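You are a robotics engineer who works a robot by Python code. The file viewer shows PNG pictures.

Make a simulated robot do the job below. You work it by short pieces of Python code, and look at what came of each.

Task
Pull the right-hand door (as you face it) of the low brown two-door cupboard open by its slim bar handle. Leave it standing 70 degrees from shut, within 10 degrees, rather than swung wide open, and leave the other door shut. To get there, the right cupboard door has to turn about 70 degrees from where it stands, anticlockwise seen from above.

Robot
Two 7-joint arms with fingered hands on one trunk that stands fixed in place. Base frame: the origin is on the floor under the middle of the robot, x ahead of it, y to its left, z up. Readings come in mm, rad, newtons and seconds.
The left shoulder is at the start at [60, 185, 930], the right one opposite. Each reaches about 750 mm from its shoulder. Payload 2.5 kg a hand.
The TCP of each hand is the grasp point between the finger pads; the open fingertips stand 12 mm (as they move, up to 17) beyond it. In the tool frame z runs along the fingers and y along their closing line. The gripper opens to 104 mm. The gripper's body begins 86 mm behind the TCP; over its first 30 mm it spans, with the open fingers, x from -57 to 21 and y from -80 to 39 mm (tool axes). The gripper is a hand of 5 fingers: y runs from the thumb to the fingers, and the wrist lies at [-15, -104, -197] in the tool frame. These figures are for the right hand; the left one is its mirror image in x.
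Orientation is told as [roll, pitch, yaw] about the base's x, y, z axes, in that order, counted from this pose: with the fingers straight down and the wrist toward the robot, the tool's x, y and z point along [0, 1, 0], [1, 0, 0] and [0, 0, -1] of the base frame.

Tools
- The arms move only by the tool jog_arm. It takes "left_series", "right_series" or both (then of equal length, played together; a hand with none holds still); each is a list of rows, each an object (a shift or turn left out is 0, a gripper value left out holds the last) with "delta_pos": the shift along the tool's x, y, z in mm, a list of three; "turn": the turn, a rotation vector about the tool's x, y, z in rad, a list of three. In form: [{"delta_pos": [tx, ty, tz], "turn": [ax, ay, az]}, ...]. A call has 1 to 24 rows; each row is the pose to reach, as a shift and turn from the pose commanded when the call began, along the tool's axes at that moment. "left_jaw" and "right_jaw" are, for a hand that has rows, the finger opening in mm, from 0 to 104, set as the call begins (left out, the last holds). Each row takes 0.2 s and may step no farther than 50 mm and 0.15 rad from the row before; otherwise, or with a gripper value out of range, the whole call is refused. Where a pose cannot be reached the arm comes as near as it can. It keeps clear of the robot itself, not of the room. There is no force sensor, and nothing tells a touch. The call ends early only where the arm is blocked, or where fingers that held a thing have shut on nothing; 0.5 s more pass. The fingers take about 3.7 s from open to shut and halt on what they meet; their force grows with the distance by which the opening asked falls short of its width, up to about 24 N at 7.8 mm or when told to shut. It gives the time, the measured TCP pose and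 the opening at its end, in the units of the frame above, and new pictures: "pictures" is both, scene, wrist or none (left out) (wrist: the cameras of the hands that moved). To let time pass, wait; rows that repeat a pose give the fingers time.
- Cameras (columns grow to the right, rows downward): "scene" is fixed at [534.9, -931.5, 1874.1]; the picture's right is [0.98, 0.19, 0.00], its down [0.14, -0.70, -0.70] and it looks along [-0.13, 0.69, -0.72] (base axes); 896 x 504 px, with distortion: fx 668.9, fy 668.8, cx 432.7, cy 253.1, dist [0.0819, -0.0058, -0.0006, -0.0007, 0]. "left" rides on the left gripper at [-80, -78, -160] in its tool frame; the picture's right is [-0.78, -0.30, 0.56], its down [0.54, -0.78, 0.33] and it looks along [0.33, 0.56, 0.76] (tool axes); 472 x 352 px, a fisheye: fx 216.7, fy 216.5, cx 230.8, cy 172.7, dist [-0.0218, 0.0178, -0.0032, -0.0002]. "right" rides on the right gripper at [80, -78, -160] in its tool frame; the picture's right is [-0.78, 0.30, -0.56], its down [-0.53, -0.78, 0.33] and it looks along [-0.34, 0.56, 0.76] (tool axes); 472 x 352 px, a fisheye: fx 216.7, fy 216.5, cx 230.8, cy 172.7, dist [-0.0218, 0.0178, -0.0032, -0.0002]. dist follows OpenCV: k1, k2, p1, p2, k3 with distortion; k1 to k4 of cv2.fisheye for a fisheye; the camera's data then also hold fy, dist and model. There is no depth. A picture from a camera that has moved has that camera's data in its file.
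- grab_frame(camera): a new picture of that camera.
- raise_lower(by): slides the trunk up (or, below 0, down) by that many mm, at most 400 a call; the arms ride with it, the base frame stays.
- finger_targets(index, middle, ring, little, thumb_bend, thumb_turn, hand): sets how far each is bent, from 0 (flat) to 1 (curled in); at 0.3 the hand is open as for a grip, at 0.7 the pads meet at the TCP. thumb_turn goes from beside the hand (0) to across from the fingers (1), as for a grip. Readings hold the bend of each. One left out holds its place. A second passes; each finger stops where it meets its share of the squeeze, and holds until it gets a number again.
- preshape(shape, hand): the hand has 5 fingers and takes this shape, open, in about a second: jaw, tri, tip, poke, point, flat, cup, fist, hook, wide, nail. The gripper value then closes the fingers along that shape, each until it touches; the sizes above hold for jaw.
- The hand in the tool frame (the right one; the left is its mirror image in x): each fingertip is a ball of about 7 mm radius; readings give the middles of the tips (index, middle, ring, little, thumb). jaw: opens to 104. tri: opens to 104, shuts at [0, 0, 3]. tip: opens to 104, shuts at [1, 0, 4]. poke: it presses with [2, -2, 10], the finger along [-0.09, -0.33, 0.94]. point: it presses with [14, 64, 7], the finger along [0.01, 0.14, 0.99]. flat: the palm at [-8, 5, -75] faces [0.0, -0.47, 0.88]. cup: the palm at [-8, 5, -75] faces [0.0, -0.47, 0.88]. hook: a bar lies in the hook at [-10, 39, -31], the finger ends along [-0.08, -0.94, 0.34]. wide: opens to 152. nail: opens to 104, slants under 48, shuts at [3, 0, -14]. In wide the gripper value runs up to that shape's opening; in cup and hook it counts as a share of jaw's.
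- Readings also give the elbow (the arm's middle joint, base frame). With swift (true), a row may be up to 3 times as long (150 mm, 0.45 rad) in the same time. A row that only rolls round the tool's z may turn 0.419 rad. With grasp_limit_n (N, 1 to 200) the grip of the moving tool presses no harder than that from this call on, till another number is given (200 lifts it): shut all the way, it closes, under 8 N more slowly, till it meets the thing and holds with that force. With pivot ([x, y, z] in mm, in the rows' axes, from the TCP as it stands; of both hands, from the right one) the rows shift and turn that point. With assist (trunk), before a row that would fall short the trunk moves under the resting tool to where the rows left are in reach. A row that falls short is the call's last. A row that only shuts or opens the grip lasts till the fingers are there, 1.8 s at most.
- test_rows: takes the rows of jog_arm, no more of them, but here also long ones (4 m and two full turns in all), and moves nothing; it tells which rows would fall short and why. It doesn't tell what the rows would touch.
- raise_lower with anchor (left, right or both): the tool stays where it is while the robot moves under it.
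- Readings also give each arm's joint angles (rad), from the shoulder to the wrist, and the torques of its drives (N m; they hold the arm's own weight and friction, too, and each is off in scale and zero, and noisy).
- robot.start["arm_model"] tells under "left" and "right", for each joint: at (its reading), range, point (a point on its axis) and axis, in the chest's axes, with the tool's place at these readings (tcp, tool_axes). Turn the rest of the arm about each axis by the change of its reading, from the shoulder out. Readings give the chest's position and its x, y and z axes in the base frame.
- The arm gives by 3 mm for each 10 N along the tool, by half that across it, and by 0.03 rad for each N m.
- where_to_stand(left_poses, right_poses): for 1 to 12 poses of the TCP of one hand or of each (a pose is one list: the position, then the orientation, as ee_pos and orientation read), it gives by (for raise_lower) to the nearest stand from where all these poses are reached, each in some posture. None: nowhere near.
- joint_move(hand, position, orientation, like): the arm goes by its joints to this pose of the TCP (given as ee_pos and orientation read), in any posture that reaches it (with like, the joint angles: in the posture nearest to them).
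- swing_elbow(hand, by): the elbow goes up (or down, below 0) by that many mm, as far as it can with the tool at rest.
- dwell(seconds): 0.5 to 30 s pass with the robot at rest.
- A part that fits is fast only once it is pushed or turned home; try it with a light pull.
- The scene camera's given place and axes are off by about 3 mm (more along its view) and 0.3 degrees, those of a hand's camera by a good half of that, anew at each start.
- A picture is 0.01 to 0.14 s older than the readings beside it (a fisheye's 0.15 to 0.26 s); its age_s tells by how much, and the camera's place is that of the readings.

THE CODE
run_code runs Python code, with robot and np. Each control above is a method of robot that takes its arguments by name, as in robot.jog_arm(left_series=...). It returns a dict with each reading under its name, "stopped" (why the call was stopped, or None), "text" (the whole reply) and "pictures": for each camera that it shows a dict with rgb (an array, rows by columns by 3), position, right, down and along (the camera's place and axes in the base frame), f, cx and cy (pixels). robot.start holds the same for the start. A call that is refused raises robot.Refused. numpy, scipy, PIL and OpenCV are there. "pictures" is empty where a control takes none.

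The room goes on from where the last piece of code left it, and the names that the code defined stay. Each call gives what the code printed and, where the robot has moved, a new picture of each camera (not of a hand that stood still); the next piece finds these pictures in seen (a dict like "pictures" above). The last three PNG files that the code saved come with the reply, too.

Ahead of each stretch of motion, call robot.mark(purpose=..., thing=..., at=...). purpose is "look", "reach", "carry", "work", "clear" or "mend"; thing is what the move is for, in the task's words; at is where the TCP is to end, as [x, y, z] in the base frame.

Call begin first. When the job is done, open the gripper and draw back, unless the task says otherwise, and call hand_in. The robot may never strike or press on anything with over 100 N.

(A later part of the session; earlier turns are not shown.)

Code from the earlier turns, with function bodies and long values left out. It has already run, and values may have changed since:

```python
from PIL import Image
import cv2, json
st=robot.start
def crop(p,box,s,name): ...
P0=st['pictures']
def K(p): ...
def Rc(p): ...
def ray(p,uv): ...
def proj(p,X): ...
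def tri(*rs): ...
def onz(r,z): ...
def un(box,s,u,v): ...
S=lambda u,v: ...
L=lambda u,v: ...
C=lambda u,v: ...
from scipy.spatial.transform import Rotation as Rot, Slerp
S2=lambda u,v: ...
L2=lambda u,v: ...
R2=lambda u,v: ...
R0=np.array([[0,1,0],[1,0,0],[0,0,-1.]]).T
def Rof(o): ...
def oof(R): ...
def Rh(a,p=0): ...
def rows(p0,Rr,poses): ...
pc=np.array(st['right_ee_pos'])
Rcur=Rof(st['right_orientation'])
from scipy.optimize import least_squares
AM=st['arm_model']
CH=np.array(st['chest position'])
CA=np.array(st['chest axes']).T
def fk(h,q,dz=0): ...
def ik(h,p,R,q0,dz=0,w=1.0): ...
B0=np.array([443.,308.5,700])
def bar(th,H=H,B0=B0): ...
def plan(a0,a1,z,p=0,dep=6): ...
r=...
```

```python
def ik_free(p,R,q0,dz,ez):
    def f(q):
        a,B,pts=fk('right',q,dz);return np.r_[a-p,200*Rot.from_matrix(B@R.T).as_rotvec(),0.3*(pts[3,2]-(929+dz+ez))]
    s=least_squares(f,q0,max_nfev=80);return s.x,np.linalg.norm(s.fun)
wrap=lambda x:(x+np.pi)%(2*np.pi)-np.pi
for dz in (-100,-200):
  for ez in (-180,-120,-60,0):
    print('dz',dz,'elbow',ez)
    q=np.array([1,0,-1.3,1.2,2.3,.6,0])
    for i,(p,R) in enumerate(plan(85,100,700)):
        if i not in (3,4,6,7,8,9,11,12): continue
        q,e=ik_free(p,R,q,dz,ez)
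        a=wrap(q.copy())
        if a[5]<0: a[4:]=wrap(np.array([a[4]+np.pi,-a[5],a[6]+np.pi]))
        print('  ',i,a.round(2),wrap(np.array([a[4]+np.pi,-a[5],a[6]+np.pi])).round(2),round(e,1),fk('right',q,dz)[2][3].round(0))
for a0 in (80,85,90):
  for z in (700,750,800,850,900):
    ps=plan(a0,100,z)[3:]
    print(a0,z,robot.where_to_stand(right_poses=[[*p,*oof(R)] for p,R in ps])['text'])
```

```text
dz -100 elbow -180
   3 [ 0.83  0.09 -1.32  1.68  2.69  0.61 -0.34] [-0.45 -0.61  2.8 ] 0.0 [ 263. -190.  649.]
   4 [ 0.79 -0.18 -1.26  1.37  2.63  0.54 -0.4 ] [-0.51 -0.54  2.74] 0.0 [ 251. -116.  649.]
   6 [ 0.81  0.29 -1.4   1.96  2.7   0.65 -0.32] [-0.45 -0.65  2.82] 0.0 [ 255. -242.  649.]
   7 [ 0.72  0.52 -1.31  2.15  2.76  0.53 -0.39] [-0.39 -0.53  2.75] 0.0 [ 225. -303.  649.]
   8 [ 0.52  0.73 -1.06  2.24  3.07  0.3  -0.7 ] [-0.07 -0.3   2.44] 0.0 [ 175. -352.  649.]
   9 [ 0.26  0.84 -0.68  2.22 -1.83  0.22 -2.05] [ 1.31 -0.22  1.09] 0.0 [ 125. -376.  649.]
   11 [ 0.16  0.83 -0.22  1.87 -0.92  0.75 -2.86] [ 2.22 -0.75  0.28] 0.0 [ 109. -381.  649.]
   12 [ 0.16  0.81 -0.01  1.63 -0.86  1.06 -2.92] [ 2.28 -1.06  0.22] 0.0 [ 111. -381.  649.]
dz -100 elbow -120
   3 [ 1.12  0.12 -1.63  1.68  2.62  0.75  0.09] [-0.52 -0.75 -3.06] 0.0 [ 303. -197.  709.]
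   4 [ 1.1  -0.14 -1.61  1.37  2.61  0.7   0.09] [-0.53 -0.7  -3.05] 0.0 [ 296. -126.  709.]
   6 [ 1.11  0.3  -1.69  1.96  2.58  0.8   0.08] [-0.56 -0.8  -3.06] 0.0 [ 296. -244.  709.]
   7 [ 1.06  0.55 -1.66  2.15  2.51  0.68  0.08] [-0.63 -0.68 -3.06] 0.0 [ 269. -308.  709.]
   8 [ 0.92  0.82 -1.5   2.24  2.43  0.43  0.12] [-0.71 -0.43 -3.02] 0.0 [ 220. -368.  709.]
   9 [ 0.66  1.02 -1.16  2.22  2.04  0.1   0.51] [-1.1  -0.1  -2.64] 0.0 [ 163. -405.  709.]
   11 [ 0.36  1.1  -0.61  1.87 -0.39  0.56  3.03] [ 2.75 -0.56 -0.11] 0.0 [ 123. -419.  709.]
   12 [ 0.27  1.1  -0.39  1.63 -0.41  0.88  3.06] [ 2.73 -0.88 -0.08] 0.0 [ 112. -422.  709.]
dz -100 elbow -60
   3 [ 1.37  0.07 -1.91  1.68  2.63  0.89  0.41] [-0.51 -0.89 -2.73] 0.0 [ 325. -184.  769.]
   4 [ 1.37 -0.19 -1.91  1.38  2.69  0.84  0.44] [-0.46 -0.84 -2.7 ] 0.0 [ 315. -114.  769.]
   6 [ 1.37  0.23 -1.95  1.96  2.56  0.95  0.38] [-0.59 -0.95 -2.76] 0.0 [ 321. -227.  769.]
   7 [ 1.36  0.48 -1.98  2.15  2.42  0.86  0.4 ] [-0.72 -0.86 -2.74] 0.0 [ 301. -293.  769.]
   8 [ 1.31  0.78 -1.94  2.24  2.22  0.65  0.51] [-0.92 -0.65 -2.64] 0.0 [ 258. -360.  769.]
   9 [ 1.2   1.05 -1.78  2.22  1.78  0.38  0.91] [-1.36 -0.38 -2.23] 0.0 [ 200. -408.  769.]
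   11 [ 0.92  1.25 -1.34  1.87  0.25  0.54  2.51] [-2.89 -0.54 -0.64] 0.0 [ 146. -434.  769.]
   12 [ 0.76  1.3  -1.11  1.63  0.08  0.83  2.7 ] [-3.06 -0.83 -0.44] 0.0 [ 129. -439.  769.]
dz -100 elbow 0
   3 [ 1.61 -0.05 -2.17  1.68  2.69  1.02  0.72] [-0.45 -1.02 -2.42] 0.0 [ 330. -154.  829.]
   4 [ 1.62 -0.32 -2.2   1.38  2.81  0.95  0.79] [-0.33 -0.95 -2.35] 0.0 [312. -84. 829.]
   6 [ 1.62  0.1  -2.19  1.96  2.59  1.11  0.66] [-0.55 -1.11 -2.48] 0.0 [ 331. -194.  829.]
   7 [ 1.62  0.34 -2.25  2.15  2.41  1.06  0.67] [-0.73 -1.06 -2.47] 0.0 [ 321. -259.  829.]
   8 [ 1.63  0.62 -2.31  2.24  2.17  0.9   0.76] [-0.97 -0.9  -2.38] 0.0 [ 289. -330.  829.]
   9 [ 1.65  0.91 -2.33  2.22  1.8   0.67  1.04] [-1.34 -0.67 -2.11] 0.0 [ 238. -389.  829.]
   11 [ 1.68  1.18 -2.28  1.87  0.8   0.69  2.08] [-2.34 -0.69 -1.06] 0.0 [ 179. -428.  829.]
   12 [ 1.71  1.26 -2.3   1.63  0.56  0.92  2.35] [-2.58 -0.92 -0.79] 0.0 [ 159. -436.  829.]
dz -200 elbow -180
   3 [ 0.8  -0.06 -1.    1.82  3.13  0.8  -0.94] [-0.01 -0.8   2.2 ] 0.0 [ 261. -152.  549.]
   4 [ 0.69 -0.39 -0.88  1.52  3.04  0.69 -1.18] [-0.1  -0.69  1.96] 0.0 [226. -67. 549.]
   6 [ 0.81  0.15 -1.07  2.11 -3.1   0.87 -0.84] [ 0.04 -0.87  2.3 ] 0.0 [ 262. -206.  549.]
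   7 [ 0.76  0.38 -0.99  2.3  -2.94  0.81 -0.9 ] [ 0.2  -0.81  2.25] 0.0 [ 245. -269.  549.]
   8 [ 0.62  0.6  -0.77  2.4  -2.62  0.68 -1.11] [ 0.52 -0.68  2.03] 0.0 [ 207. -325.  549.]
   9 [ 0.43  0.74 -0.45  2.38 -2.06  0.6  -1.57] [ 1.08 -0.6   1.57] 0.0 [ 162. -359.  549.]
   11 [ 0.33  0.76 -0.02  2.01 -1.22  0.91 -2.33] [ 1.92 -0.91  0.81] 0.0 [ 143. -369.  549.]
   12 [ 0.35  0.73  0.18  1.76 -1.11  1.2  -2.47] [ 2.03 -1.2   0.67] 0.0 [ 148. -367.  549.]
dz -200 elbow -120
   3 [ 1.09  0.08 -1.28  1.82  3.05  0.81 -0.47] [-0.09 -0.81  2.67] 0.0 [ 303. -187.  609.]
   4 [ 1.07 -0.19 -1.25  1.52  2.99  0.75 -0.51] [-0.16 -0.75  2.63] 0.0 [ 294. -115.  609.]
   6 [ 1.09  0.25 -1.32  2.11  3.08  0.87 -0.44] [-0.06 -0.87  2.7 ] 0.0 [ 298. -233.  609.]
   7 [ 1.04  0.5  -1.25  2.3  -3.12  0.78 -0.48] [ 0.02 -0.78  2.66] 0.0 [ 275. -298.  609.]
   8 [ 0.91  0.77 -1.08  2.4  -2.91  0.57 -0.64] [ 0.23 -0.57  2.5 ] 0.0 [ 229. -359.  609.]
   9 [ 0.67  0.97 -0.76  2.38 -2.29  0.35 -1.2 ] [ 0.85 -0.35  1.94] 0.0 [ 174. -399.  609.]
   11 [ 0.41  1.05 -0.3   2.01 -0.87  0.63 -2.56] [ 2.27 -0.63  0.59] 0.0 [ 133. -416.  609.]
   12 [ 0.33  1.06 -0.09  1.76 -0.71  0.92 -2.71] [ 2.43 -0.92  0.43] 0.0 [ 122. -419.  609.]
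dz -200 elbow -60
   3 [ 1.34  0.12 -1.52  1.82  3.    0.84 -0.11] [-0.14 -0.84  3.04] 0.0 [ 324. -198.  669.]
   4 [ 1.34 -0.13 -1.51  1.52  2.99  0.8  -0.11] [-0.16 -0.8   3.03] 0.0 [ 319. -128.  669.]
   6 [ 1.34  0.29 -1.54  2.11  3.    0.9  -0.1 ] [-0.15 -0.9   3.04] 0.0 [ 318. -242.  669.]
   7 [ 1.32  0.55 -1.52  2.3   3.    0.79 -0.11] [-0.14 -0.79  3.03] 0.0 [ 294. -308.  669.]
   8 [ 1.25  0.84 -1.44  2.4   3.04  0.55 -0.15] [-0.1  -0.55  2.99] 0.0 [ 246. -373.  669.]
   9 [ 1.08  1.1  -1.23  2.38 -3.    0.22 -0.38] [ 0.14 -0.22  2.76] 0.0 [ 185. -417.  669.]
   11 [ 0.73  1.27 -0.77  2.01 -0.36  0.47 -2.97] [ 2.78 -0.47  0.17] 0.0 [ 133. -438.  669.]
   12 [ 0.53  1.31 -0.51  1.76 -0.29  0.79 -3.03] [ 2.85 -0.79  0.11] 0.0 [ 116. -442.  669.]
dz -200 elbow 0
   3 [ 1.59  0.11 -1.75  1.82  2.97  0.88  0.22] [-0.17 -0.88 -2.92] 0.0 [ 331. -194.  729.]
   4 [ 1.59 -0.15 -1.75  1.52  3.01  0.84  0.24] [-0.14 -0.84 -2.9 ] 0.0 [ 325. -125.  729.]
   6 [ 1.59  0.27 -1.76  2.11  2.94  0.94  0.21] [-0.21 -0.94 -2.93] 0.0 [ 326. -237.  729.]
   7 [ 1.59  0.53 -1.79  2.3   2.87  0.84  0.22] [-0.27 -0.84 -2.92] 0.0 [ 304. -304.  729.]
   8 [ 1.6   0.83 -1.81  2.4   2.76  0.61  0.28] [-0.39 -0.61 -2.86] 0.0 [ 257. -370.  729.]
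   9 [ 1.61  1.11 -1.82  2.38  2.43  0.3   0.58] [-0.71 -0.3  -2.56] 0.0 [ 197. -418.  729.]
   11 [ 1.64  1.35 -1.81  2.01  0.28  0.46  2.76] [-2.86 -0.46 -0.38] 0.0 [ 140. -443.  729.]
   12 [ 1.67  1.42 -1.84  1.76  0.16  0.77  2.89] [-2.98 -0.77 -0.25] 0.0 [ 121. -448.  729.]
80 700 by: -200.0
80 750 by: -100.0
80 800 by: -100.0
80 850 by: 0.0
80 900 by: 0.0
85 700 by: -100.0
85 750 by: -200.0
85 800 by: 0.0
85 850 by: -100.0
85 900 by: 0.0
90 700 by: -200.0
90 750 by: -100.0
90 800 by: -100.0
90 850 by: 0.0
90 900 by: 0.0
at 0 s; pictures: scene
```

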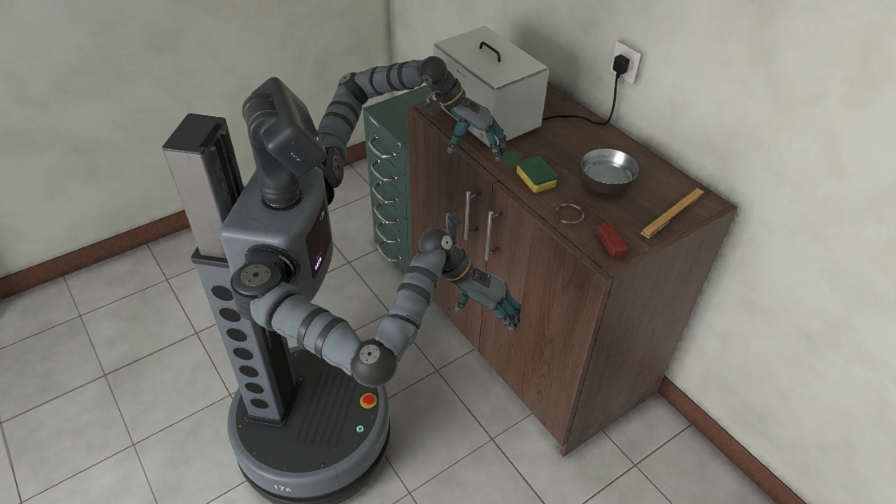

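```python
qs=np.array(st['right_joint angles'])
off=pc-fk('right',qs)[0]
def jpath(q0,q1,n,dz=0):
    out=[]
    for t in np.linspace(0,1,n+1)[1:]:
        p,R,_=fk('right',q0+(q1-q0)*t,dz);out.append((p+off*(1-t),R))
    return out
for z in (760,790,820):
 for a0 in (80,85):
  for ez in (-80,-40,0):
    ps=plan(a0,100,z)
    q1,e=ik_free(*ps[3],np.array([1.4,0,-2,1.68,-.5,-.9,-2.6]),0,ez)
    path=jpath(qs,q1,10)
    r=robot.test_rows(right_series=rows(pc,Rcur,path+ps[4:]))
    print(z,a0,ez,q1.round(2),r['text'].split('\n')[0])
for p,R in path: print(p.round(0),R[:,2].round(2),R[:,0].round(2))
```

```text
760 80 -80 [ 1.3  -0.01 -2.    1.62 -0.55 -1.05 -2.68] every row is in reach
760 80 -40 [ 1.46 -0.1  -2.18  1.62 -0.46 -1.15 -2.49] every row is in reach
760 80 0 [ 1.63 -0.24 -2.36  1.62 -0.35 -1.24 -2.27] every row is in reach
760 85 -80 [ 1.3   0.04 -1.98  1.59 -0.64 -0.9  -2.62] every row is in reach
760 85 -40 [ 1.47 -0.05 -2.17  1.59 -0.57 -1.01 -2.43] every row is in reach
760 85 0 [ 1.63 -0.19 -2.37  1.59 -0.47 -1.12 -2.21] every row is in reach
790 80 -80 [ 1.29  0.03 -1.88  1.69 -0.49 -1.02 -2.82] every row is in reach
790 80 -40 [ 1.46 -0.03 -2.05  1.69 -0.43 -1.1  -2.63] every row is in reach
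790 80 0 [ 1.62 -0.13 -2.21  1.69 -0.35 -1.18 -2.43] every row is in reach
790 85 -80 [ 1.29  0.08 -1.86  1.66 -0.56 -0.86 -2.78] every row is in reach
790 85 -40 [ 1.46  0.02 -2.04  1.66 -0.52 -0.95 -2.58] every row is in reach
790 85 0 [ 1.62 -0.08 -2.21  1.66 -0.46 -1.05 -2.37] every row is in reach
820 80 -80 [ 1.29  0.06 -1.76  1.75 -0.42 -1.   -2.97] every row is in reach
820 80 -40 [ 1.45  0.02 -1.92  1.75 -0.38 -1.07 -2.77] every row is in reach
820 80 0 [ 1.61 -0.06 -2.07  1.75 -0.32 -1.13 -2.58] every row is in reach
820 85 -80 [ 1.28  0.11 -1.74  1.72 -0.45 -0.83 -2.94] every row is in reach
820 85 -40 [ 1.45  0.07 -1.91  1.72 -0.44 -0.91 -2.73] every row is in reach
820 85 0 [ 1.61 -0.   -2.08  1.72 -0.42 -0.98 -2.52] every row is in reach
[439.  31. 765.] [-0.14  0.13 -0.98] [-0.25  0.96  0.16]
[392.  92. 757.] [-0.3   0.25 -0.92] [-0.4   0.84  0.36]
[345. 144. 764.] [-0.46  0.36 -0.81] [-0.45  0.69  0.56]
[310. 186. 782.] [-0.58  0.48 -0.66] [-0.41  0.53  0.74]
[291. 219. 806.] [-0.64  0.59 -0.49] [-0.32  0.37  0.87]
[292. 246. 828.] [-0.64  0.71 -0.31] [-0.2   0.24  0.95]
[313. 264. 843.] [-0.55  0.82 -0.15] [-0.1   0.12  0.99]
[348. 272. 847.] [-0.39  0.92 -0.04] [-0.03  0.04  1.  ]
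[392. 266. 838.] [-0.17  0.99  0.01] [ 0.   -0.01  1.  ]
[437. 245. 820.] [ 0.09  1.   -0.  ] [ 0. -0.  1.]
at 0 s; pictures: scene
```

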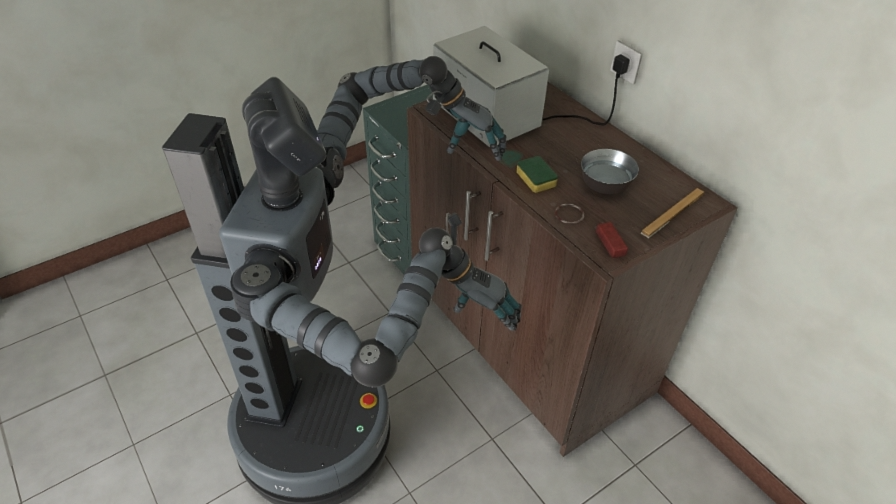

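```python
def blend(path,w,p0,Ra):
    n=len(path);pe,Re=path[-1];sl=Slerp([0,1],Rot.from_matrix([Ra,Re]));out=[]
    for i,(p,R) in enumerate(path):
        t=(i+1)/n;ps_=p0+(pe-p0)*t;Rs=sl(t)
        out.append((ps_+(p-ps_)*w,(Rot.from_rotvec(w*(Rot.from_matrix(R)*Rs.inv()).as_rotvec())*Rs).as_matrix()))
    return out
for z in (705,760,790):
 for a0 in (76,80,85):
    ps=plan(a0,100,z)
    q1,e=ik_free(*ps[3],np.array([1.4,0,-2,1.68,-.5,-.9,-2.6]),0,-60)
    path=jpath(qs,q1,12)
    for w in (.4,.7,1):
        r=robot.test_rows(right_series=rows(pc,Rcur,blend(path,w,pc,Rcur)+ps[4:]))
        print(z,a0,w,r['text'].split('\n')[0][:170])
```

```text
705 76 0.4 right hand would fall short: row 10, 11, 12, 13, 14, 15 (row 10: the arm would meet the robot's body; short by 14.0 mm and 0.105 rad; another posture of the arm reaches t
705 76 0.7 right hand would fall short: row 11, 12, 13, 14, 15 (row 11: the arm would meet the robot's body; short by 23.0 mm and 0.157 rad; another posture of the arm reaches the l
705 76 1 every row is in reach
705 80 0.4 right hand would fall short: row 11, 12, 13, 14, 15 (row 11: the arm would meet the robot's body; short by 13.0 mm and 0.105 rad; another posture of the arm reaches the l
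705 80 0.7 right hand would fall short: row 11, 12, 13, 14, 15 (row 11: the arm would meet the robot's body; short by 7.0 mm and 0.052 rad; another posture of the arm reaches the la
705 80 1 every row is in reach
705 85 0.4 right hand would fall short: row 12, 13, 14 (row 12: the arm would meet the robot's body; short by 4.0 mm and 0.035 rad; another posture of the arm reaches the last pose;
705 85 0.7 right hand would fall short: row 12, 13, 14 (row 12: the arm would meet the robot's body; short by 7.0 mm and 0.052 rad; another posture of the arm reaches the last pose;
705 85 1 every row is in reach
760 76 0.4 right hand would fall short: row 10, 11, 12, 13, 14, 15 (row 10: the arm would meet the robot's body; short by 15.0 mm and 0.105 rad; another posture of the arm reaches t
760 76 0.7 right hand would fall short: row 11, 12, 13, 14, 15 (row 11: the arm would meet the robot's body; short by 27.0 mm and 0.175 rad; another posture of the arm reaches the l
760 76 1 every row is in reach
760 80 0.4 right hand would fall short: row 11, 12, 13, 14, 15 (row 11: the arm would meet the robot's body; short by 17.0 mm and 0.122 rad; another posture of the arm reaches the l
760 80 0.7 right hand would fall short: row 11, 12, 13, 14, 15 (row 11: the arm would meet the robot's body; short by 11.0 mm and 0.07 rad; another posture of the arm reaches the la
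760 80 1 every row is in reach
760 85 0.4 right hand would fall short: row 12, 13, 14, 15 (row 12: the arm would meet the robot's body; short by 13.0 mm and 0.087 rad; another posture of the arm reaches the last 
760 85 0.7 right hand would fall short: row 12, 13, 14, 15 (row 12: the arm would meet the robot's body; short by 15.0 mm and 0.087 rad; another posture of the arm reaches the last 
760 85 1 every row is in reach
790 76 0.4 right hand would fall short: row 10, 11, 12, 13, 14, 15, 16 (row 10: the arm would meet the robot's body; short by 17.0 mm and 0.122 rad; another posture of the arm reach
790 76 0.7 right hand would fall short: row 11, 12, 13, 14, 15, 16 (row 11: the arm would meet the robot's body; short by 29.0 mm and 0.192 rad; another posture of the arm reaches t
790 76 1 every row is in reach
790 80 0.4 right hand would fall short: row 11, 12, 13, 14, 15 (row 11: the arm would meet the robot's body; short by 20.0 mm and 0.14 rad; another posture of the arm reaches the la
790 80 0.7 right hand would fall short: row 11, 12, 13, 14, 15 (row 11: the arm would meet the robot's body; short by 14.0 mm and 0.087 rad; another posture of the arm reaches the l
790 80 1 every row is in reach
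790 85 0.4 right hand would fall short: row 12, 13, 14, 15 (row 12: the arm would meet the robot's body; short by 17.0 mm and 0.105 rad; another posture of the arm reaches the last 
790 85 0.7 right hand would fall short: row 12, 13, 14, 15 (row 12: the arm would meet the robot's body; short by 20.0 mm and 0.122 rad; another posture of the arm reaches the last 
790 85 1 every row is in reach
at 0 s; pictures: scene
```

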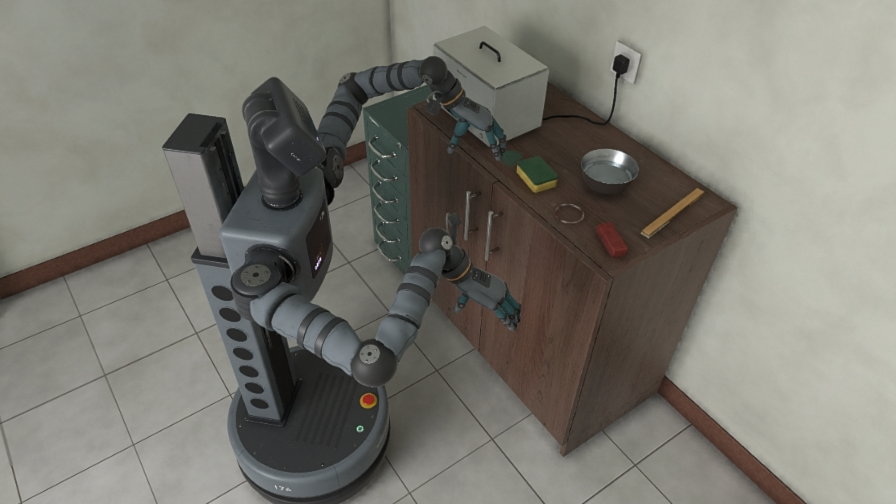

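```python
A0=80;ZG=703
ps=plan(A0,100,ZG)
def opt(q1,n,mu):
    T=np.linspace(0,1,n+1)
    def Q(c): return np.array([qs+(q1-qs)*t+t*(1-t)*(c[:7]+c[7:]*t) for t in T])
    def f(c):
        q=Q(c);F=[fk('right',x) for x in q];o=[]
        for i in range(n):
            o+=[F[i+1][0]-F[i][0],200*Rot.from_matrix(F[i+1][1]@F[i][1].T).as_rotvec(),mu*(q[i+1]-q[i]),2*(F[i+1][2][3]-F[i][2][3])[2:]]
        return np.concatenate(o)
    c=least_squares(f,np.zeros(14),max_nfev=15).x
    q=Q(c);return q,[(fk('right',x)[0]+off*(1-t),fk('right',x)[1]) for x,t in zip(q[1:],T[1:])]
cands={}
for ez in (-60,-20):
  q1,e=ik_free(*ps[3],np.array([1.4,0,-2,1.68,-.5,-.9,-2.6]),0,ez)
  for mu in (60,120):
    q,path=opt(q1,16,mu);cands[ez,mu]=path
    r=robot.test_rows(right_series=rows(pc,Rcur,path+ps[4:12]))
    pp=[(pc,Rcur)]+path
    print(ez,mu,q1.round(2),r['text'].split('\n')[0][:170],'len',sum(np.linalg.norm(a[0]-b[0]) for a,b in zip(pp,pp[1:])).round(),'maxrot',max(Rot.from_matrix(a[1]@b[1].T).magnitude() for a,b in zip(pp,pp[1:])))
    print([p.round(0).tolist() for p,R in path[1::2]])
```

```text
-60 60 [ 1.4  -0.23 -2.38  1.44 -0.51 -1.2  -2.29] every row is in reach len 312.0 maxrot 0.14554481887389303
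[[486.0, -7.0, 772.0], [488.0, 27.0, 758.0], [486.0, 62.0, 745.0], [481.0, 99.0, 733.0], [475.0, 135.0, 722.0], [469.0, 172.0, 712.0], [459.0, 210.0, 705.0], [432.0, 245.0, 703.0]]
-60 120 [ 1.4  -0.23 -2.38  1.44 -0.51 -1.2  -2.29] every row is in reach len 316.0 maxrot 0.14483724907881818
[[488.0, -4.0, 768.0], [491.0, 34.0, 752.0], [488.0, 72.0, 739.0], [483.0, 110.0, 728.0], [478.0, 147.0, 717.0], [471.0, 181.0, 708.0], [459.0, 215.0, 702.0], [432.0, 245.0, 703.0]]
-20 60 [ 1.56 -0.44 -2.65  1.44 -0.28 -1.31 -2.01] every row is in reach len 315.0 maxrot 0.14088097032635086
[[484.0, -7.0, 771.0], [487.0, 29.0, 757.0], [487.0, 66.0, 743.0], [483.0, 103.0, 731.0], [478.0, 141.0, 720.0], [472.0, 177.0, 710.0], [462.0, 213.0, 703.0], [432.0, 245.0, 703.0]]
-20 120 [ 1.56 -0.44 -2.65  1.44 -0.28 -1.31 -2.01] every row is in reach len 321.0 maxrot 0.14084067378472429
[[488.0, -3.0, 766.0], [491.0, 37.0, 749.0], [490.0, 79.0, 735.0], [486.0, 118.0, 724.0], [481.0, 155.0, 713.0], [475.0, 189.0, 704.0], [462.0, 219.0, 700.0], [432.0, 245.0, 703.0]]
at 0 s; pictures: scene
```

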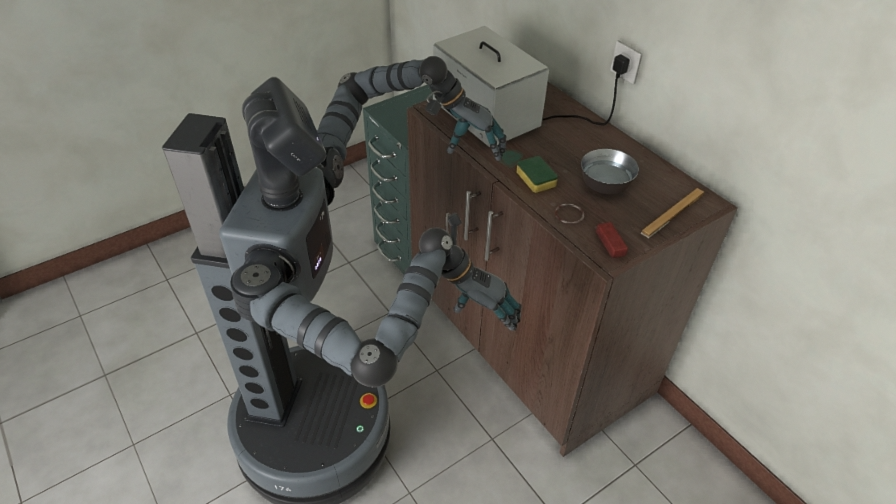

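```python
path=cands[-60,120]
box=np.array([[x,y,z] for x in (-58,24) for y in (-68,74) for z in (-129,17)])
cl=[min((804-(p+R@b)[:2].sum())/2**.5 for b in box) for p,R in path]
print(np.round(cl))
assert min(cl)>10
robot.mark(purpose='reach',thing='slim bar handle of the right-hand cupboard door',at=path[-1][0].round(1).tolist())
r=robot.jog_arm(right_series=rows(pc,Rcur,path),right_jaw=38)
print(r['text'])
pcmd,Rcmd=path[-1]
print(pcmd,oof(Rcmd))
```

```text
[171. 153. 136. 121. 107.  94.  81.  70.  60.  50.  41.  34.  29.  26.
  27.  33.]
time_s: 5.6
left_ee_pos: [389.8, 362.6, 891.1]
left_orientation: [-0.002, 0.0, 0.0]
left_finger_gap: 103.7
left_shape: jaw
left_bend: [0.3, 0.3, 0.3, 0.3, 0.3, 0.97]
left_fingertips: [[-6.0, 57.6, 2.6], [11.3, 58.9, 3.9], [28.2, 60.0, 0.0], [42.4, 56.8, -18.7], [0.1, -59.2, 2.3]]
left_joint angles: [0.253, 1.686, 0.288, 1.925, 1.634, -1.435, 0.391]
left_joint torques: [3.78, 7.73, 5.9, -1.31, -0.37, 0.75, 0.01]
left_elbow: [70.1, 450.2, 968.2]
right_ee_pos: [430.0, 246.4, 703.6]
right_orientation: [1.57, -0.001, -0.17]
right_finger_gap: 38.5
right_shape: jaw
right_bend: [0.55, 0.56, 0.55, 0.55, 0.55, 1.0]
right_fingertips: [[6.6, 26.5, 3.8], [-11.0, 26.2, 4.4], [-27.0, 25.1, -0.6], [-43.4, 29.0, -11.9], [0.0, -27.7, 2.7]]
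right_joint angles: [1.096, -0.014, -1.986, 1.454, -0.77, -0.981, -2.635]
right_joint torques: [9.2, -1.27, 4.63, 0.9, -0.92, -0.45, 0.02]
right_elbow: [294.6, -163.2, 798.5]
right joints allow a turn about the tool's z of: [1.396, -1.222]
trunk travel left (down, up): [-485.0, 365.0]
chest position: [2.7, 2.4, 930.8]
chest axes: [[1.0, 0.0, -0.0029], [0.0, 1.0, -0.0025], [0.0029, 0.0025, 1.0]]
[431.88651663 245.47230381 703.        ] [ 1.57079633  0.         -0.17453293]
at 6 s; pictures: scene, right
```

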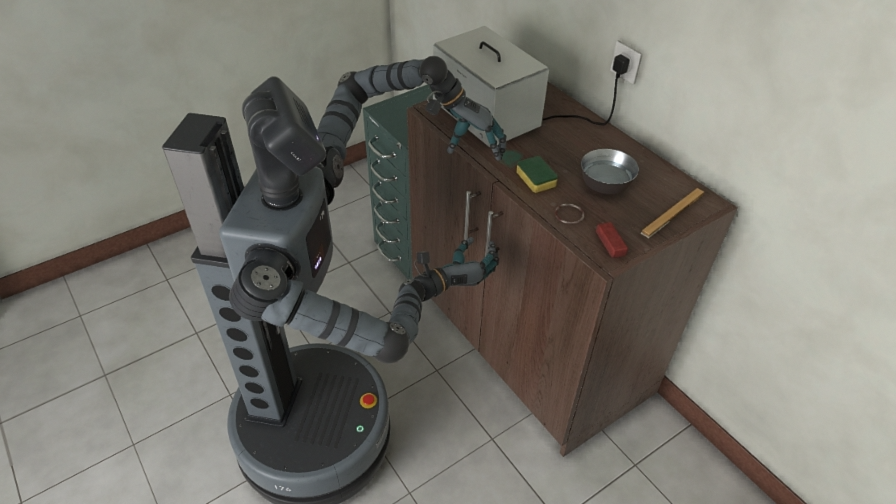

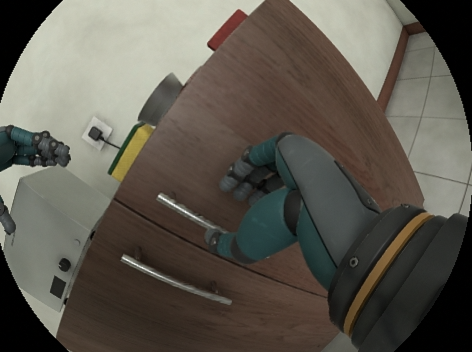

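```python
P1=dict(seen);P1['left']=robot.grab_frame(camera='left')['pictures']['left']
def over(p,box,s,name,pts):
    im=np.array(Image.fromarray(p['rgb']).crop(box).resize(((box[2]-box[0])*s,(box[3]-box[1])*s),Image.BICUBIC))
    for uv in proj(p,pts):
        c=((uv-box[:2]+.5)*s-.5).round().astype(int);cv2.circle(im,tuple(int(v) for v in c),3,(255,0,0),-1)
    Image.fromarray(im).save(name)
def tips(r): return np.array(r['right_ee_pos'])+np.array(r['right_fingertips'])@Rof(r['right_orientation']).T
pts=np.r_[[[443,309.5,755],[442,307.3,585],[377,375.4,755],[376.3,373,586],[468.6,335.5,735],[469,336,606],[437,367.4,798.5]],tips(r)]
over(P1['right'],(100,150,270,320),6,'a.png',pts)
over(P1['left'],(240,110,400,270),6,'b.png',pts)
over(P1['scene'],(430,170,540,290),8,'c.png',pts)
```

```text
at 6 s; pictures: a.png, b.png, c.png
```

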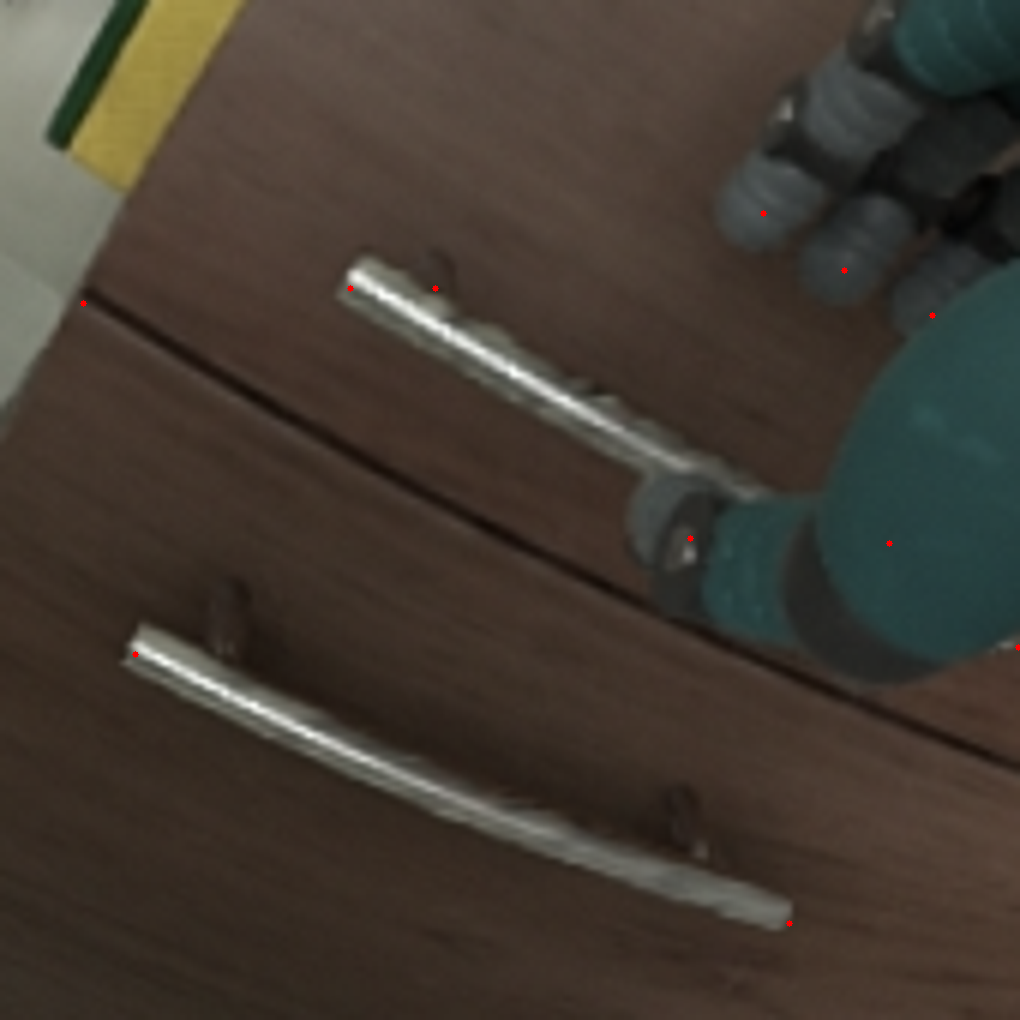

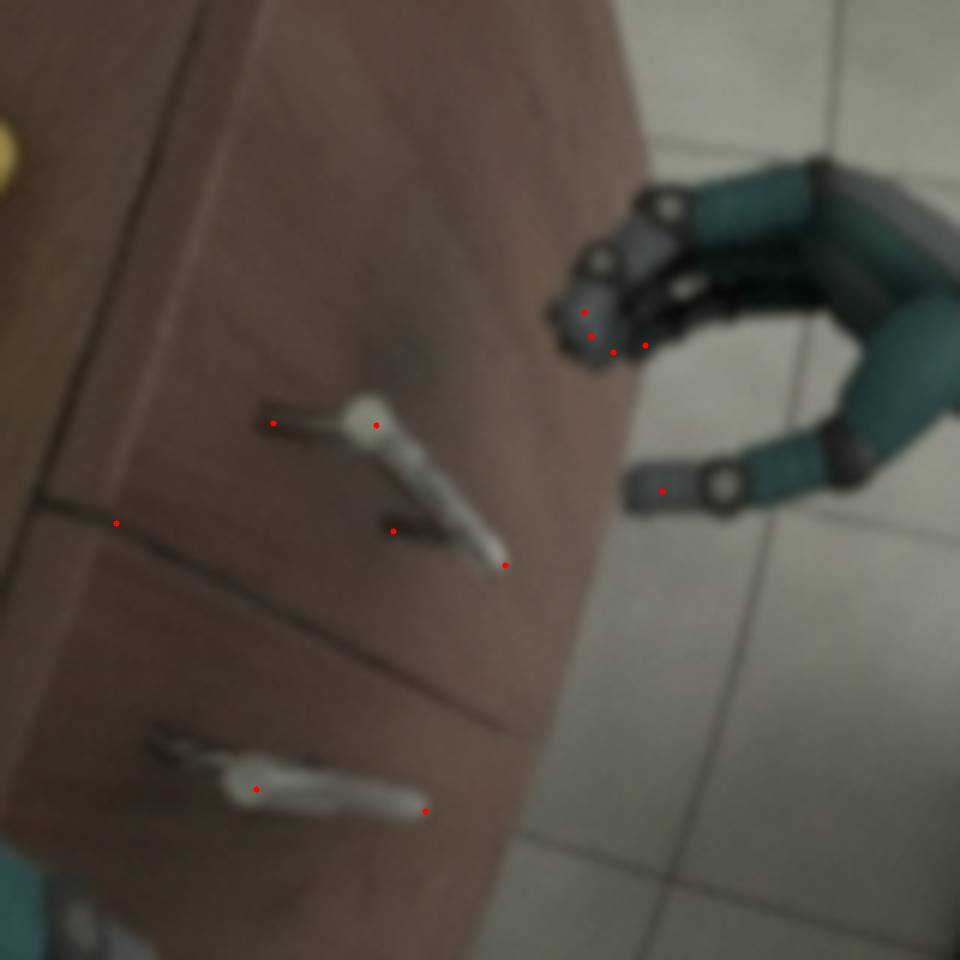

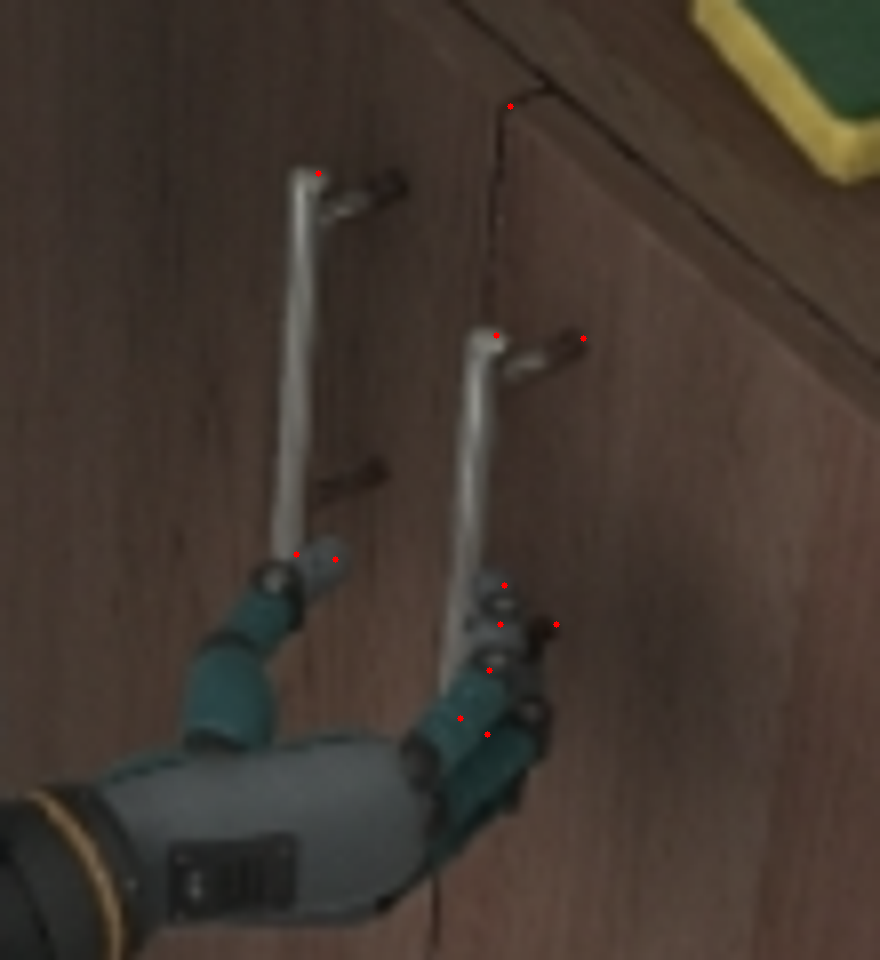

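```python
Ra=lambda u,v: ray(P1['right'],un((100,150),6,u,v))
La=lambda u,v: ray(P1['left'],un((240,110),6,u,v))
print('bar top',tri(Ra(351,278),La(366,418)))
print('left bar top',tri(Ra(135,645),La(248,782)))
print('left bar bot',tri(Ra(788,915),La(420,804)))
print('post',tri(Ra(432,268),La(263,417)))
print('seam',tri(Ra(88,291),La(106,517)))
print('tips',tips(r).round(1))
print('left cam sees tips at',onz(La(648,488),703.6),onz(La(585,320),710))
print('corner',tri(R2(858,102),L2(478,152)))
print(r['right_ee_pos'])
```

```text
bar top (array([445.7, 310.7, 755.5]), [0.1, 0.1])
left bar top (array([379.2, 376.3, 755.7]), [0.3, 0.3])
left bar bot (array([378.9, 373.6, 586.4]), [0.4, 0.4])
post (array([471.9, 336.5, 736.9]), [1.2, 1.2])
seam (array([439.9, 368.6, 798.9]), [0.6, 0.6])
tips [[456.8 245.7 710.2]
 [456.6 246.3 692.6]
 [454.7 241.5 676.6]
 [456.6 229.7 660.2]
 [403.2 253.7 703.6]]
left cam sees tips at [406.  256.5 703.6] [454.6 246.7 710. ]
corner (array([726. ,  91.2, 793.5]), [2.9, 2.9])
[430.0, 246.4, 703.6]
at 6 s; pictures: none, as the robot has not moved
```

```python
B0=np.array([445.5,309.5,703.]);DEP=4
pcmd=(np.array(r['right_ee_pos'])*2+pcmd)/3
g=B0+DEP*Rcmd[:,2]
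Hf=np.array([723.,89.,0]);m=np.array([1,1,0])/2**.5
def arcpose(th,Hh,a1=106):
    R=Rh(80+(a1-80)*th/70);return bar(th,Hh,B0)+DEP*R[:,2],R
app=[(pcmd+(g-pcmd)*t,Rcmd) for t in (.15,.4,.65,.85,.96,1)]
for a1 in (112,106):
    arc=[arcpose(t,Hf+5*m,a1) for t in range(5,76,5)]
    t=robot.test_rows(right_series=rows(pcmd,Rcmd,app+arc+[(arc[-2][0]-90*arc[-2][1][:,2],arc[-2][1])]))
    print(a1,t['text'].split('\n')[0])
assert 'every row' in t['text']
robot.mark(purpose='reach',thing='slim bar handle of the right-hand cupboard door',at=g.round(1).tolist())
r=robot.jog_arm(right_series=rows(pcmd,Rcmd,app));pcmd=g
print(r['stopped'],r['right_ee_pos'],g,r['right_fingertips'])
assert r['stopped'] is None and np.linalg.norm(r['right_ee_pos']-g)<4
r=robot.jog_arm(right_series=[{'delta_pos':[0,0,0]}],right_jaw=0)
print(r['text'])
```

```text
112 every row is in reach
106 every row is in reach
None [445.0, 312.0, 703.4] [446.19462033 313.43929613 702.99998984] [[6.6, 26.5, 3.8], [-11.0, 26.2, 4.4], [-27.0, 25.1, -0.6], [-43.4, 29.0, -11.9], [0.0, -27.7, 2.7]]
time_s: 9.5
left_ee_pos: [389.7, 363.0, 891.0]
left_orientation: [-0.002, 0.0, 0.0]
left_finger_gap: 103.7
left_shape: jaw
left_bend: [0.3, 0.3, 0.3, 0.3, 0.3, 0.97]
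left_fingertips: [[-6.0, 57.6, 2.6], [11.3, 58.9, 3.9], [28.2, 60.0, 0.0], [42.4, 56.8, -18.7], [0.1, -59.2, 2.3]]
left_joint angles: [0.251, 1.693, 0.29, 1.927, 1.639, -1.431, 0.393]
left_joint torques: [3.27, 8.61, 5.96, -1.21, -0.33, 0.83, 0.03]
left_elbow: [70.2, 453.3, 971.7]
right_ee_pos: [444.5, 313.2, 701.6]
right_orientation: [1.561, -0.006, -0.169]
right_finger_gap: 0.1
right_shape: jaw
right_bend: [0.71, 0.72, 0.71, 0.71, 0.67, 1.0]
right_fingertips: [[8.4, 3.1, 3.6], [-9.6, 1.7, 2.2], [-27.0, 5.5, 0.1], [-42.9, 6.6, -12.5], [-0.3, -8.4, 1.6]]
right_joint angles: [0.883, -0.222, -1.693, 1.093, -0.923, -0.721, -2.77]
right_joint torques: [8.42, -4.08, 4.23, 1.79, -0.78, -0.85, 0.46]
right_elbow: [256.5, -104.8, 763.8]
right joints allow a turn about the tool's z of: [1.222, -0.175]
trunk travel left (down, up): [-485.0, 365.0]
chest position: [2.2, 2.2, 929.9]
chest axes: [[1.0, 0.0003, -0.003], [-0.0003, 1.0, -0.0034], [0.003, 0.0034, 1.0]]
at 10 s; pictures: scene, right
```

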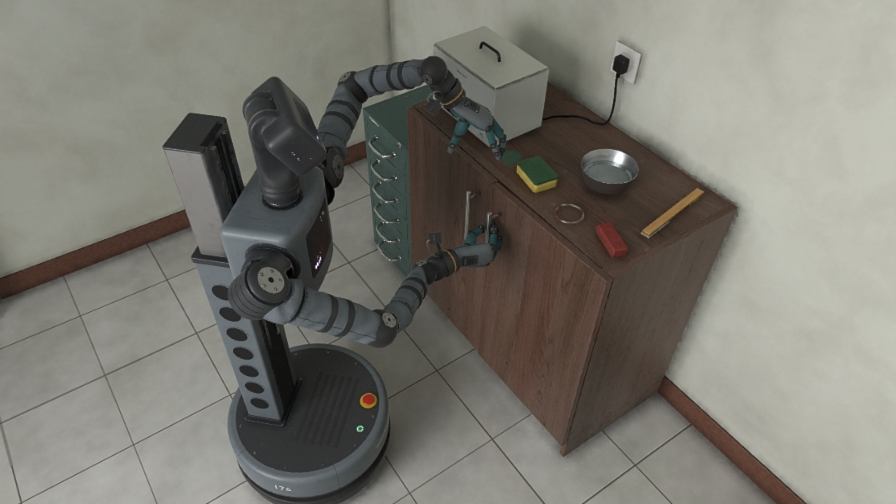

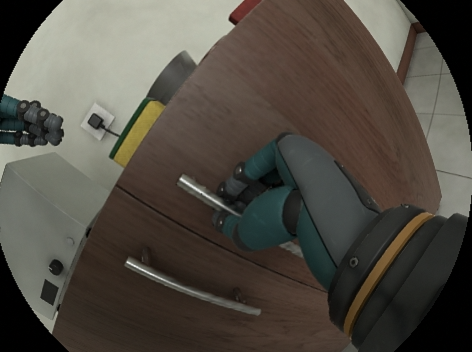

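```python
P2=dict(seen);P2['left']=robot.grab_frame(camera='left')['pictures']['left']
pts=np.r_[[[445.7,310.7,755.5],[439.9,368.6,798.9],B0],tips(r)]
over(P2['right'],(150,130,310,290),6,'a.png',pts)
over(P2['left'],(240,130,360,250),8,'b.png',pts[:2])
over(P2['scene'],(440,170,540,280),8,'c.png',pts[:2])
```

```text
at 10 s; pictures: a.png, b.png, c.png
```

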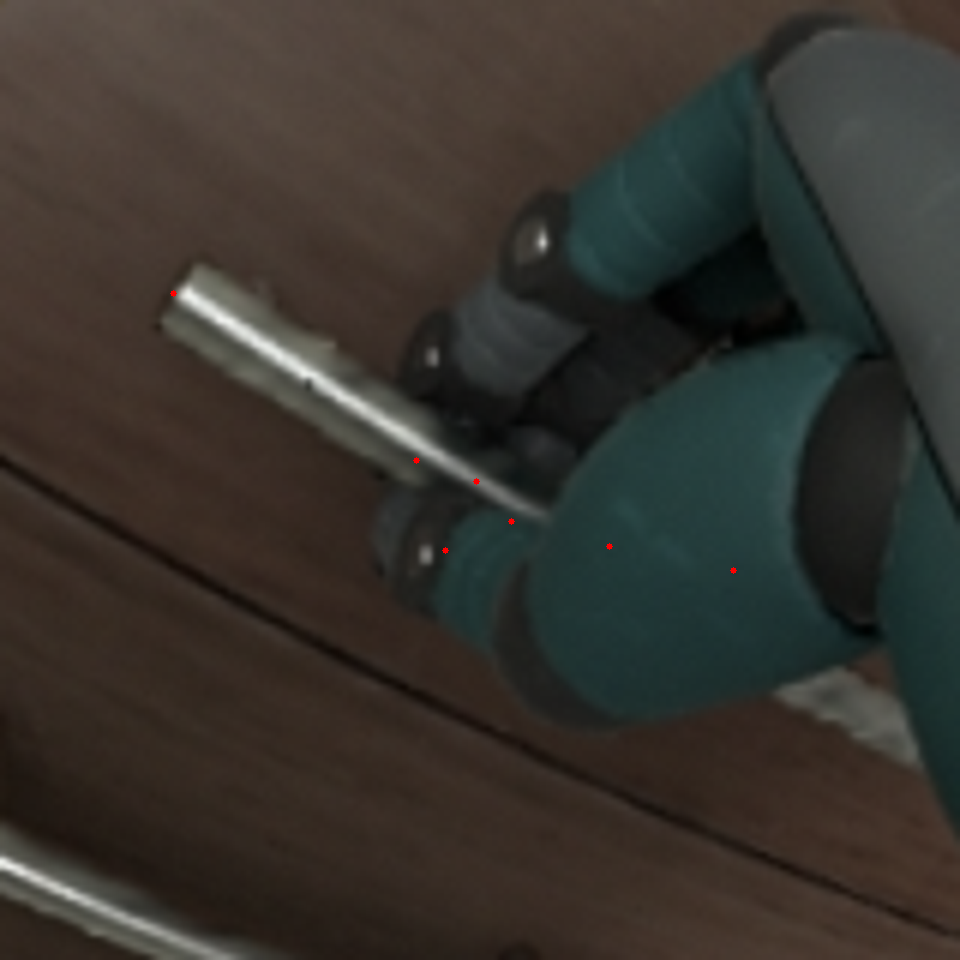

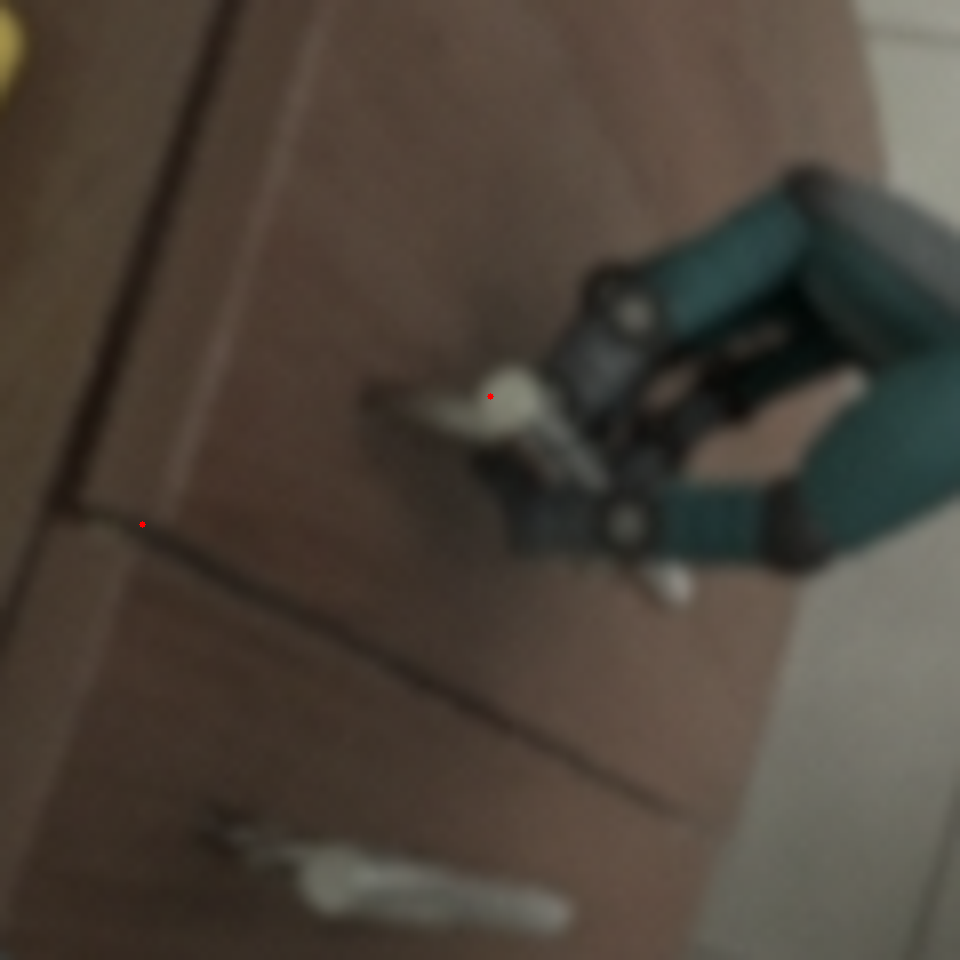

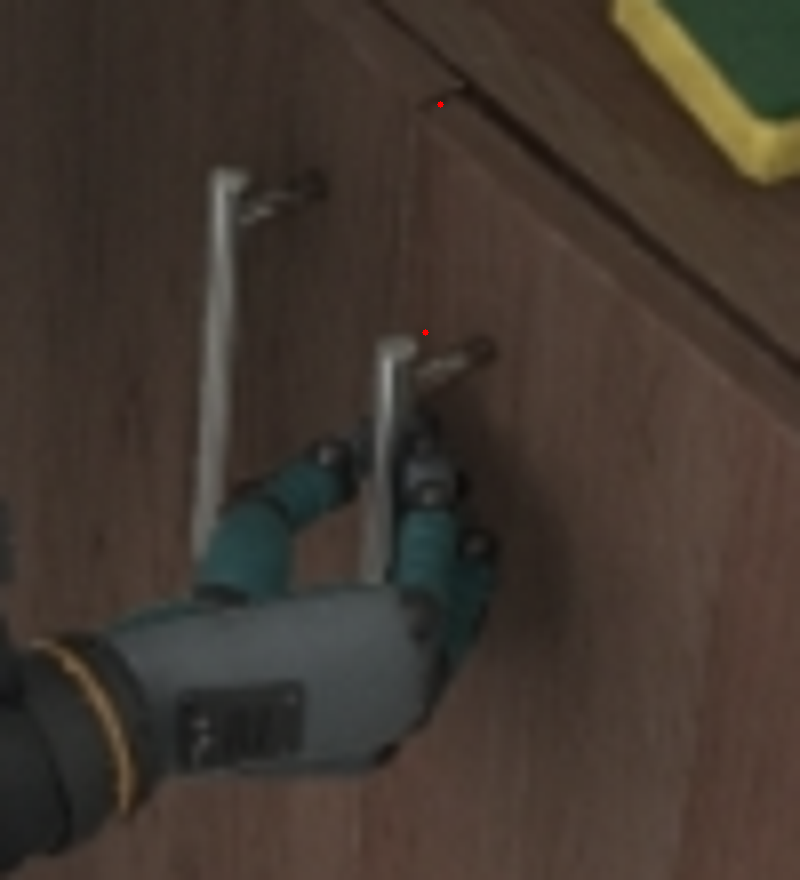

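```python
bt,e=tri(ray(P2['left'],un((240,130),8,508,398)),ray(P2['right'],un((150,130),6,178,291)))
print(bt,e,Rcmd.T@(bt-np.array(r['right_ee_pos'])))
OFFB=np.array([0,-1.,-7.5])   # bar in the commanded tool frame
Hh=Hf+6*m+np.array([-1,1,0])/2**.5*3
def arcpose(th,Hh,a1=110):
    R=Rh(80+(a1-80)*th/70);return bar(th,Hh,B0)-R@OFFB,R
ths=[1.5,3,5.5,8.5,12,15.5,19,22.5,26,29,31,32]
arc=[arcpose(t,Hh) for t in ths]
print(arcpose(0.7,Hh)[0],pcmd)
t=robot.test_rows(right_series=rows(pcmd,Rcmd,arc+[arcpose(t,Hh) for t in range(35,76,5)]));print(t['text'].split('\n')[0])
assert 'every row' in t['text']
robot.mark(purpose='work',thing='right-hand cupboard door, pulled open by its slim bar handle',at=arc[-1][0].round(1).tolist())
r=robot.jog_arm(right_series=rows(pcmd,Rcmd,arc))
pcmd,Rcmd=arc[-1]
print(r['text'],pcmd,oof(Rcmd))
P3={c:robot.grab_frame(camera=c)['pictures'][c] for c in ('left','right','scene')}
Image.fromarray(P3['left']['rgb']).resize((944,704),Image.BICUBIC).save('a.png')
```

```text
[443.7 307.6 755.6] [0.4, 0.4] [54.00051738  0.18488576 -5.65407576]
[445.15414188 313.29217169 703.        ] [446.19462033 313.43929613 702.99998984]
every row is in reach
time_s: 12.4
left_ee_pos: [389.4, 362.8, 890.8]
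left_orientation: [-0.004, 0.0, 0.0]
left_finger_gap: 103.7
left_shape: jaw
left_bend: [0.3, 0.3, 0.3, 0.3, 0.3, 0.97]
left_fingertips: [[-6.0, 57.6, 2.6], [11.3, 58.9, 3.9], [28.2, 60.0, 0.0], [42.4, 56.8, -18.7], [0.1, -59.2, 2.3]]
left_joint angles: [0.246, 1.693, 0.288, 1.92, 1.639, -1.426, 0.386]
left_joint torques: [3.33, 8.61, 5.95, -1.41, -0.33, 0.81, 0.01]
left_elbow: [70.2, 453.3, 971.7]
right_ee_pos: [368.9, 134.9, 703.6]
right_orientation: [1.571, 0.005, 0.071]
right_finger_gap: 0.0
right_shape: jaw
right_bend: [0.71, 0.73, 0.72, 0.71, 0.68, 1.0]
right_fingertips: [[5.6, 0.9, 2.8], [-11.1, -0.9, 0.4], [-26.5, 2.6, -1.6], [-42.5, 5.8, -13.2], [-0.8, -6.9, 0.7]]
right_joint angles: [0.904, 0.541, -1.772, 1.864, -1.225, -0.583, -2.571]
right_joint torques: [9.96, 2.73, 7.0, -0.24, 0.19, -1.95, 0.14]
right_elbow: [247.2, -307.3, 777.7]
right joints allow a turn about the tool's z of: [6.283, -2.269]
trunk travel left (down, up): [-485.0, 365.0]
chest position: [1.5, 2.1, 929.9]
chest axes: [[1.0, 0.0, -0.0013], [0.0, 1.0, -0.0018], [0.0013, 0.0018, 1.0]] [375.02622087 136.33392421 703.        ] [1.57079633 0.         0.06482652]
at 12 s; pictures: scene, right, a.png
```

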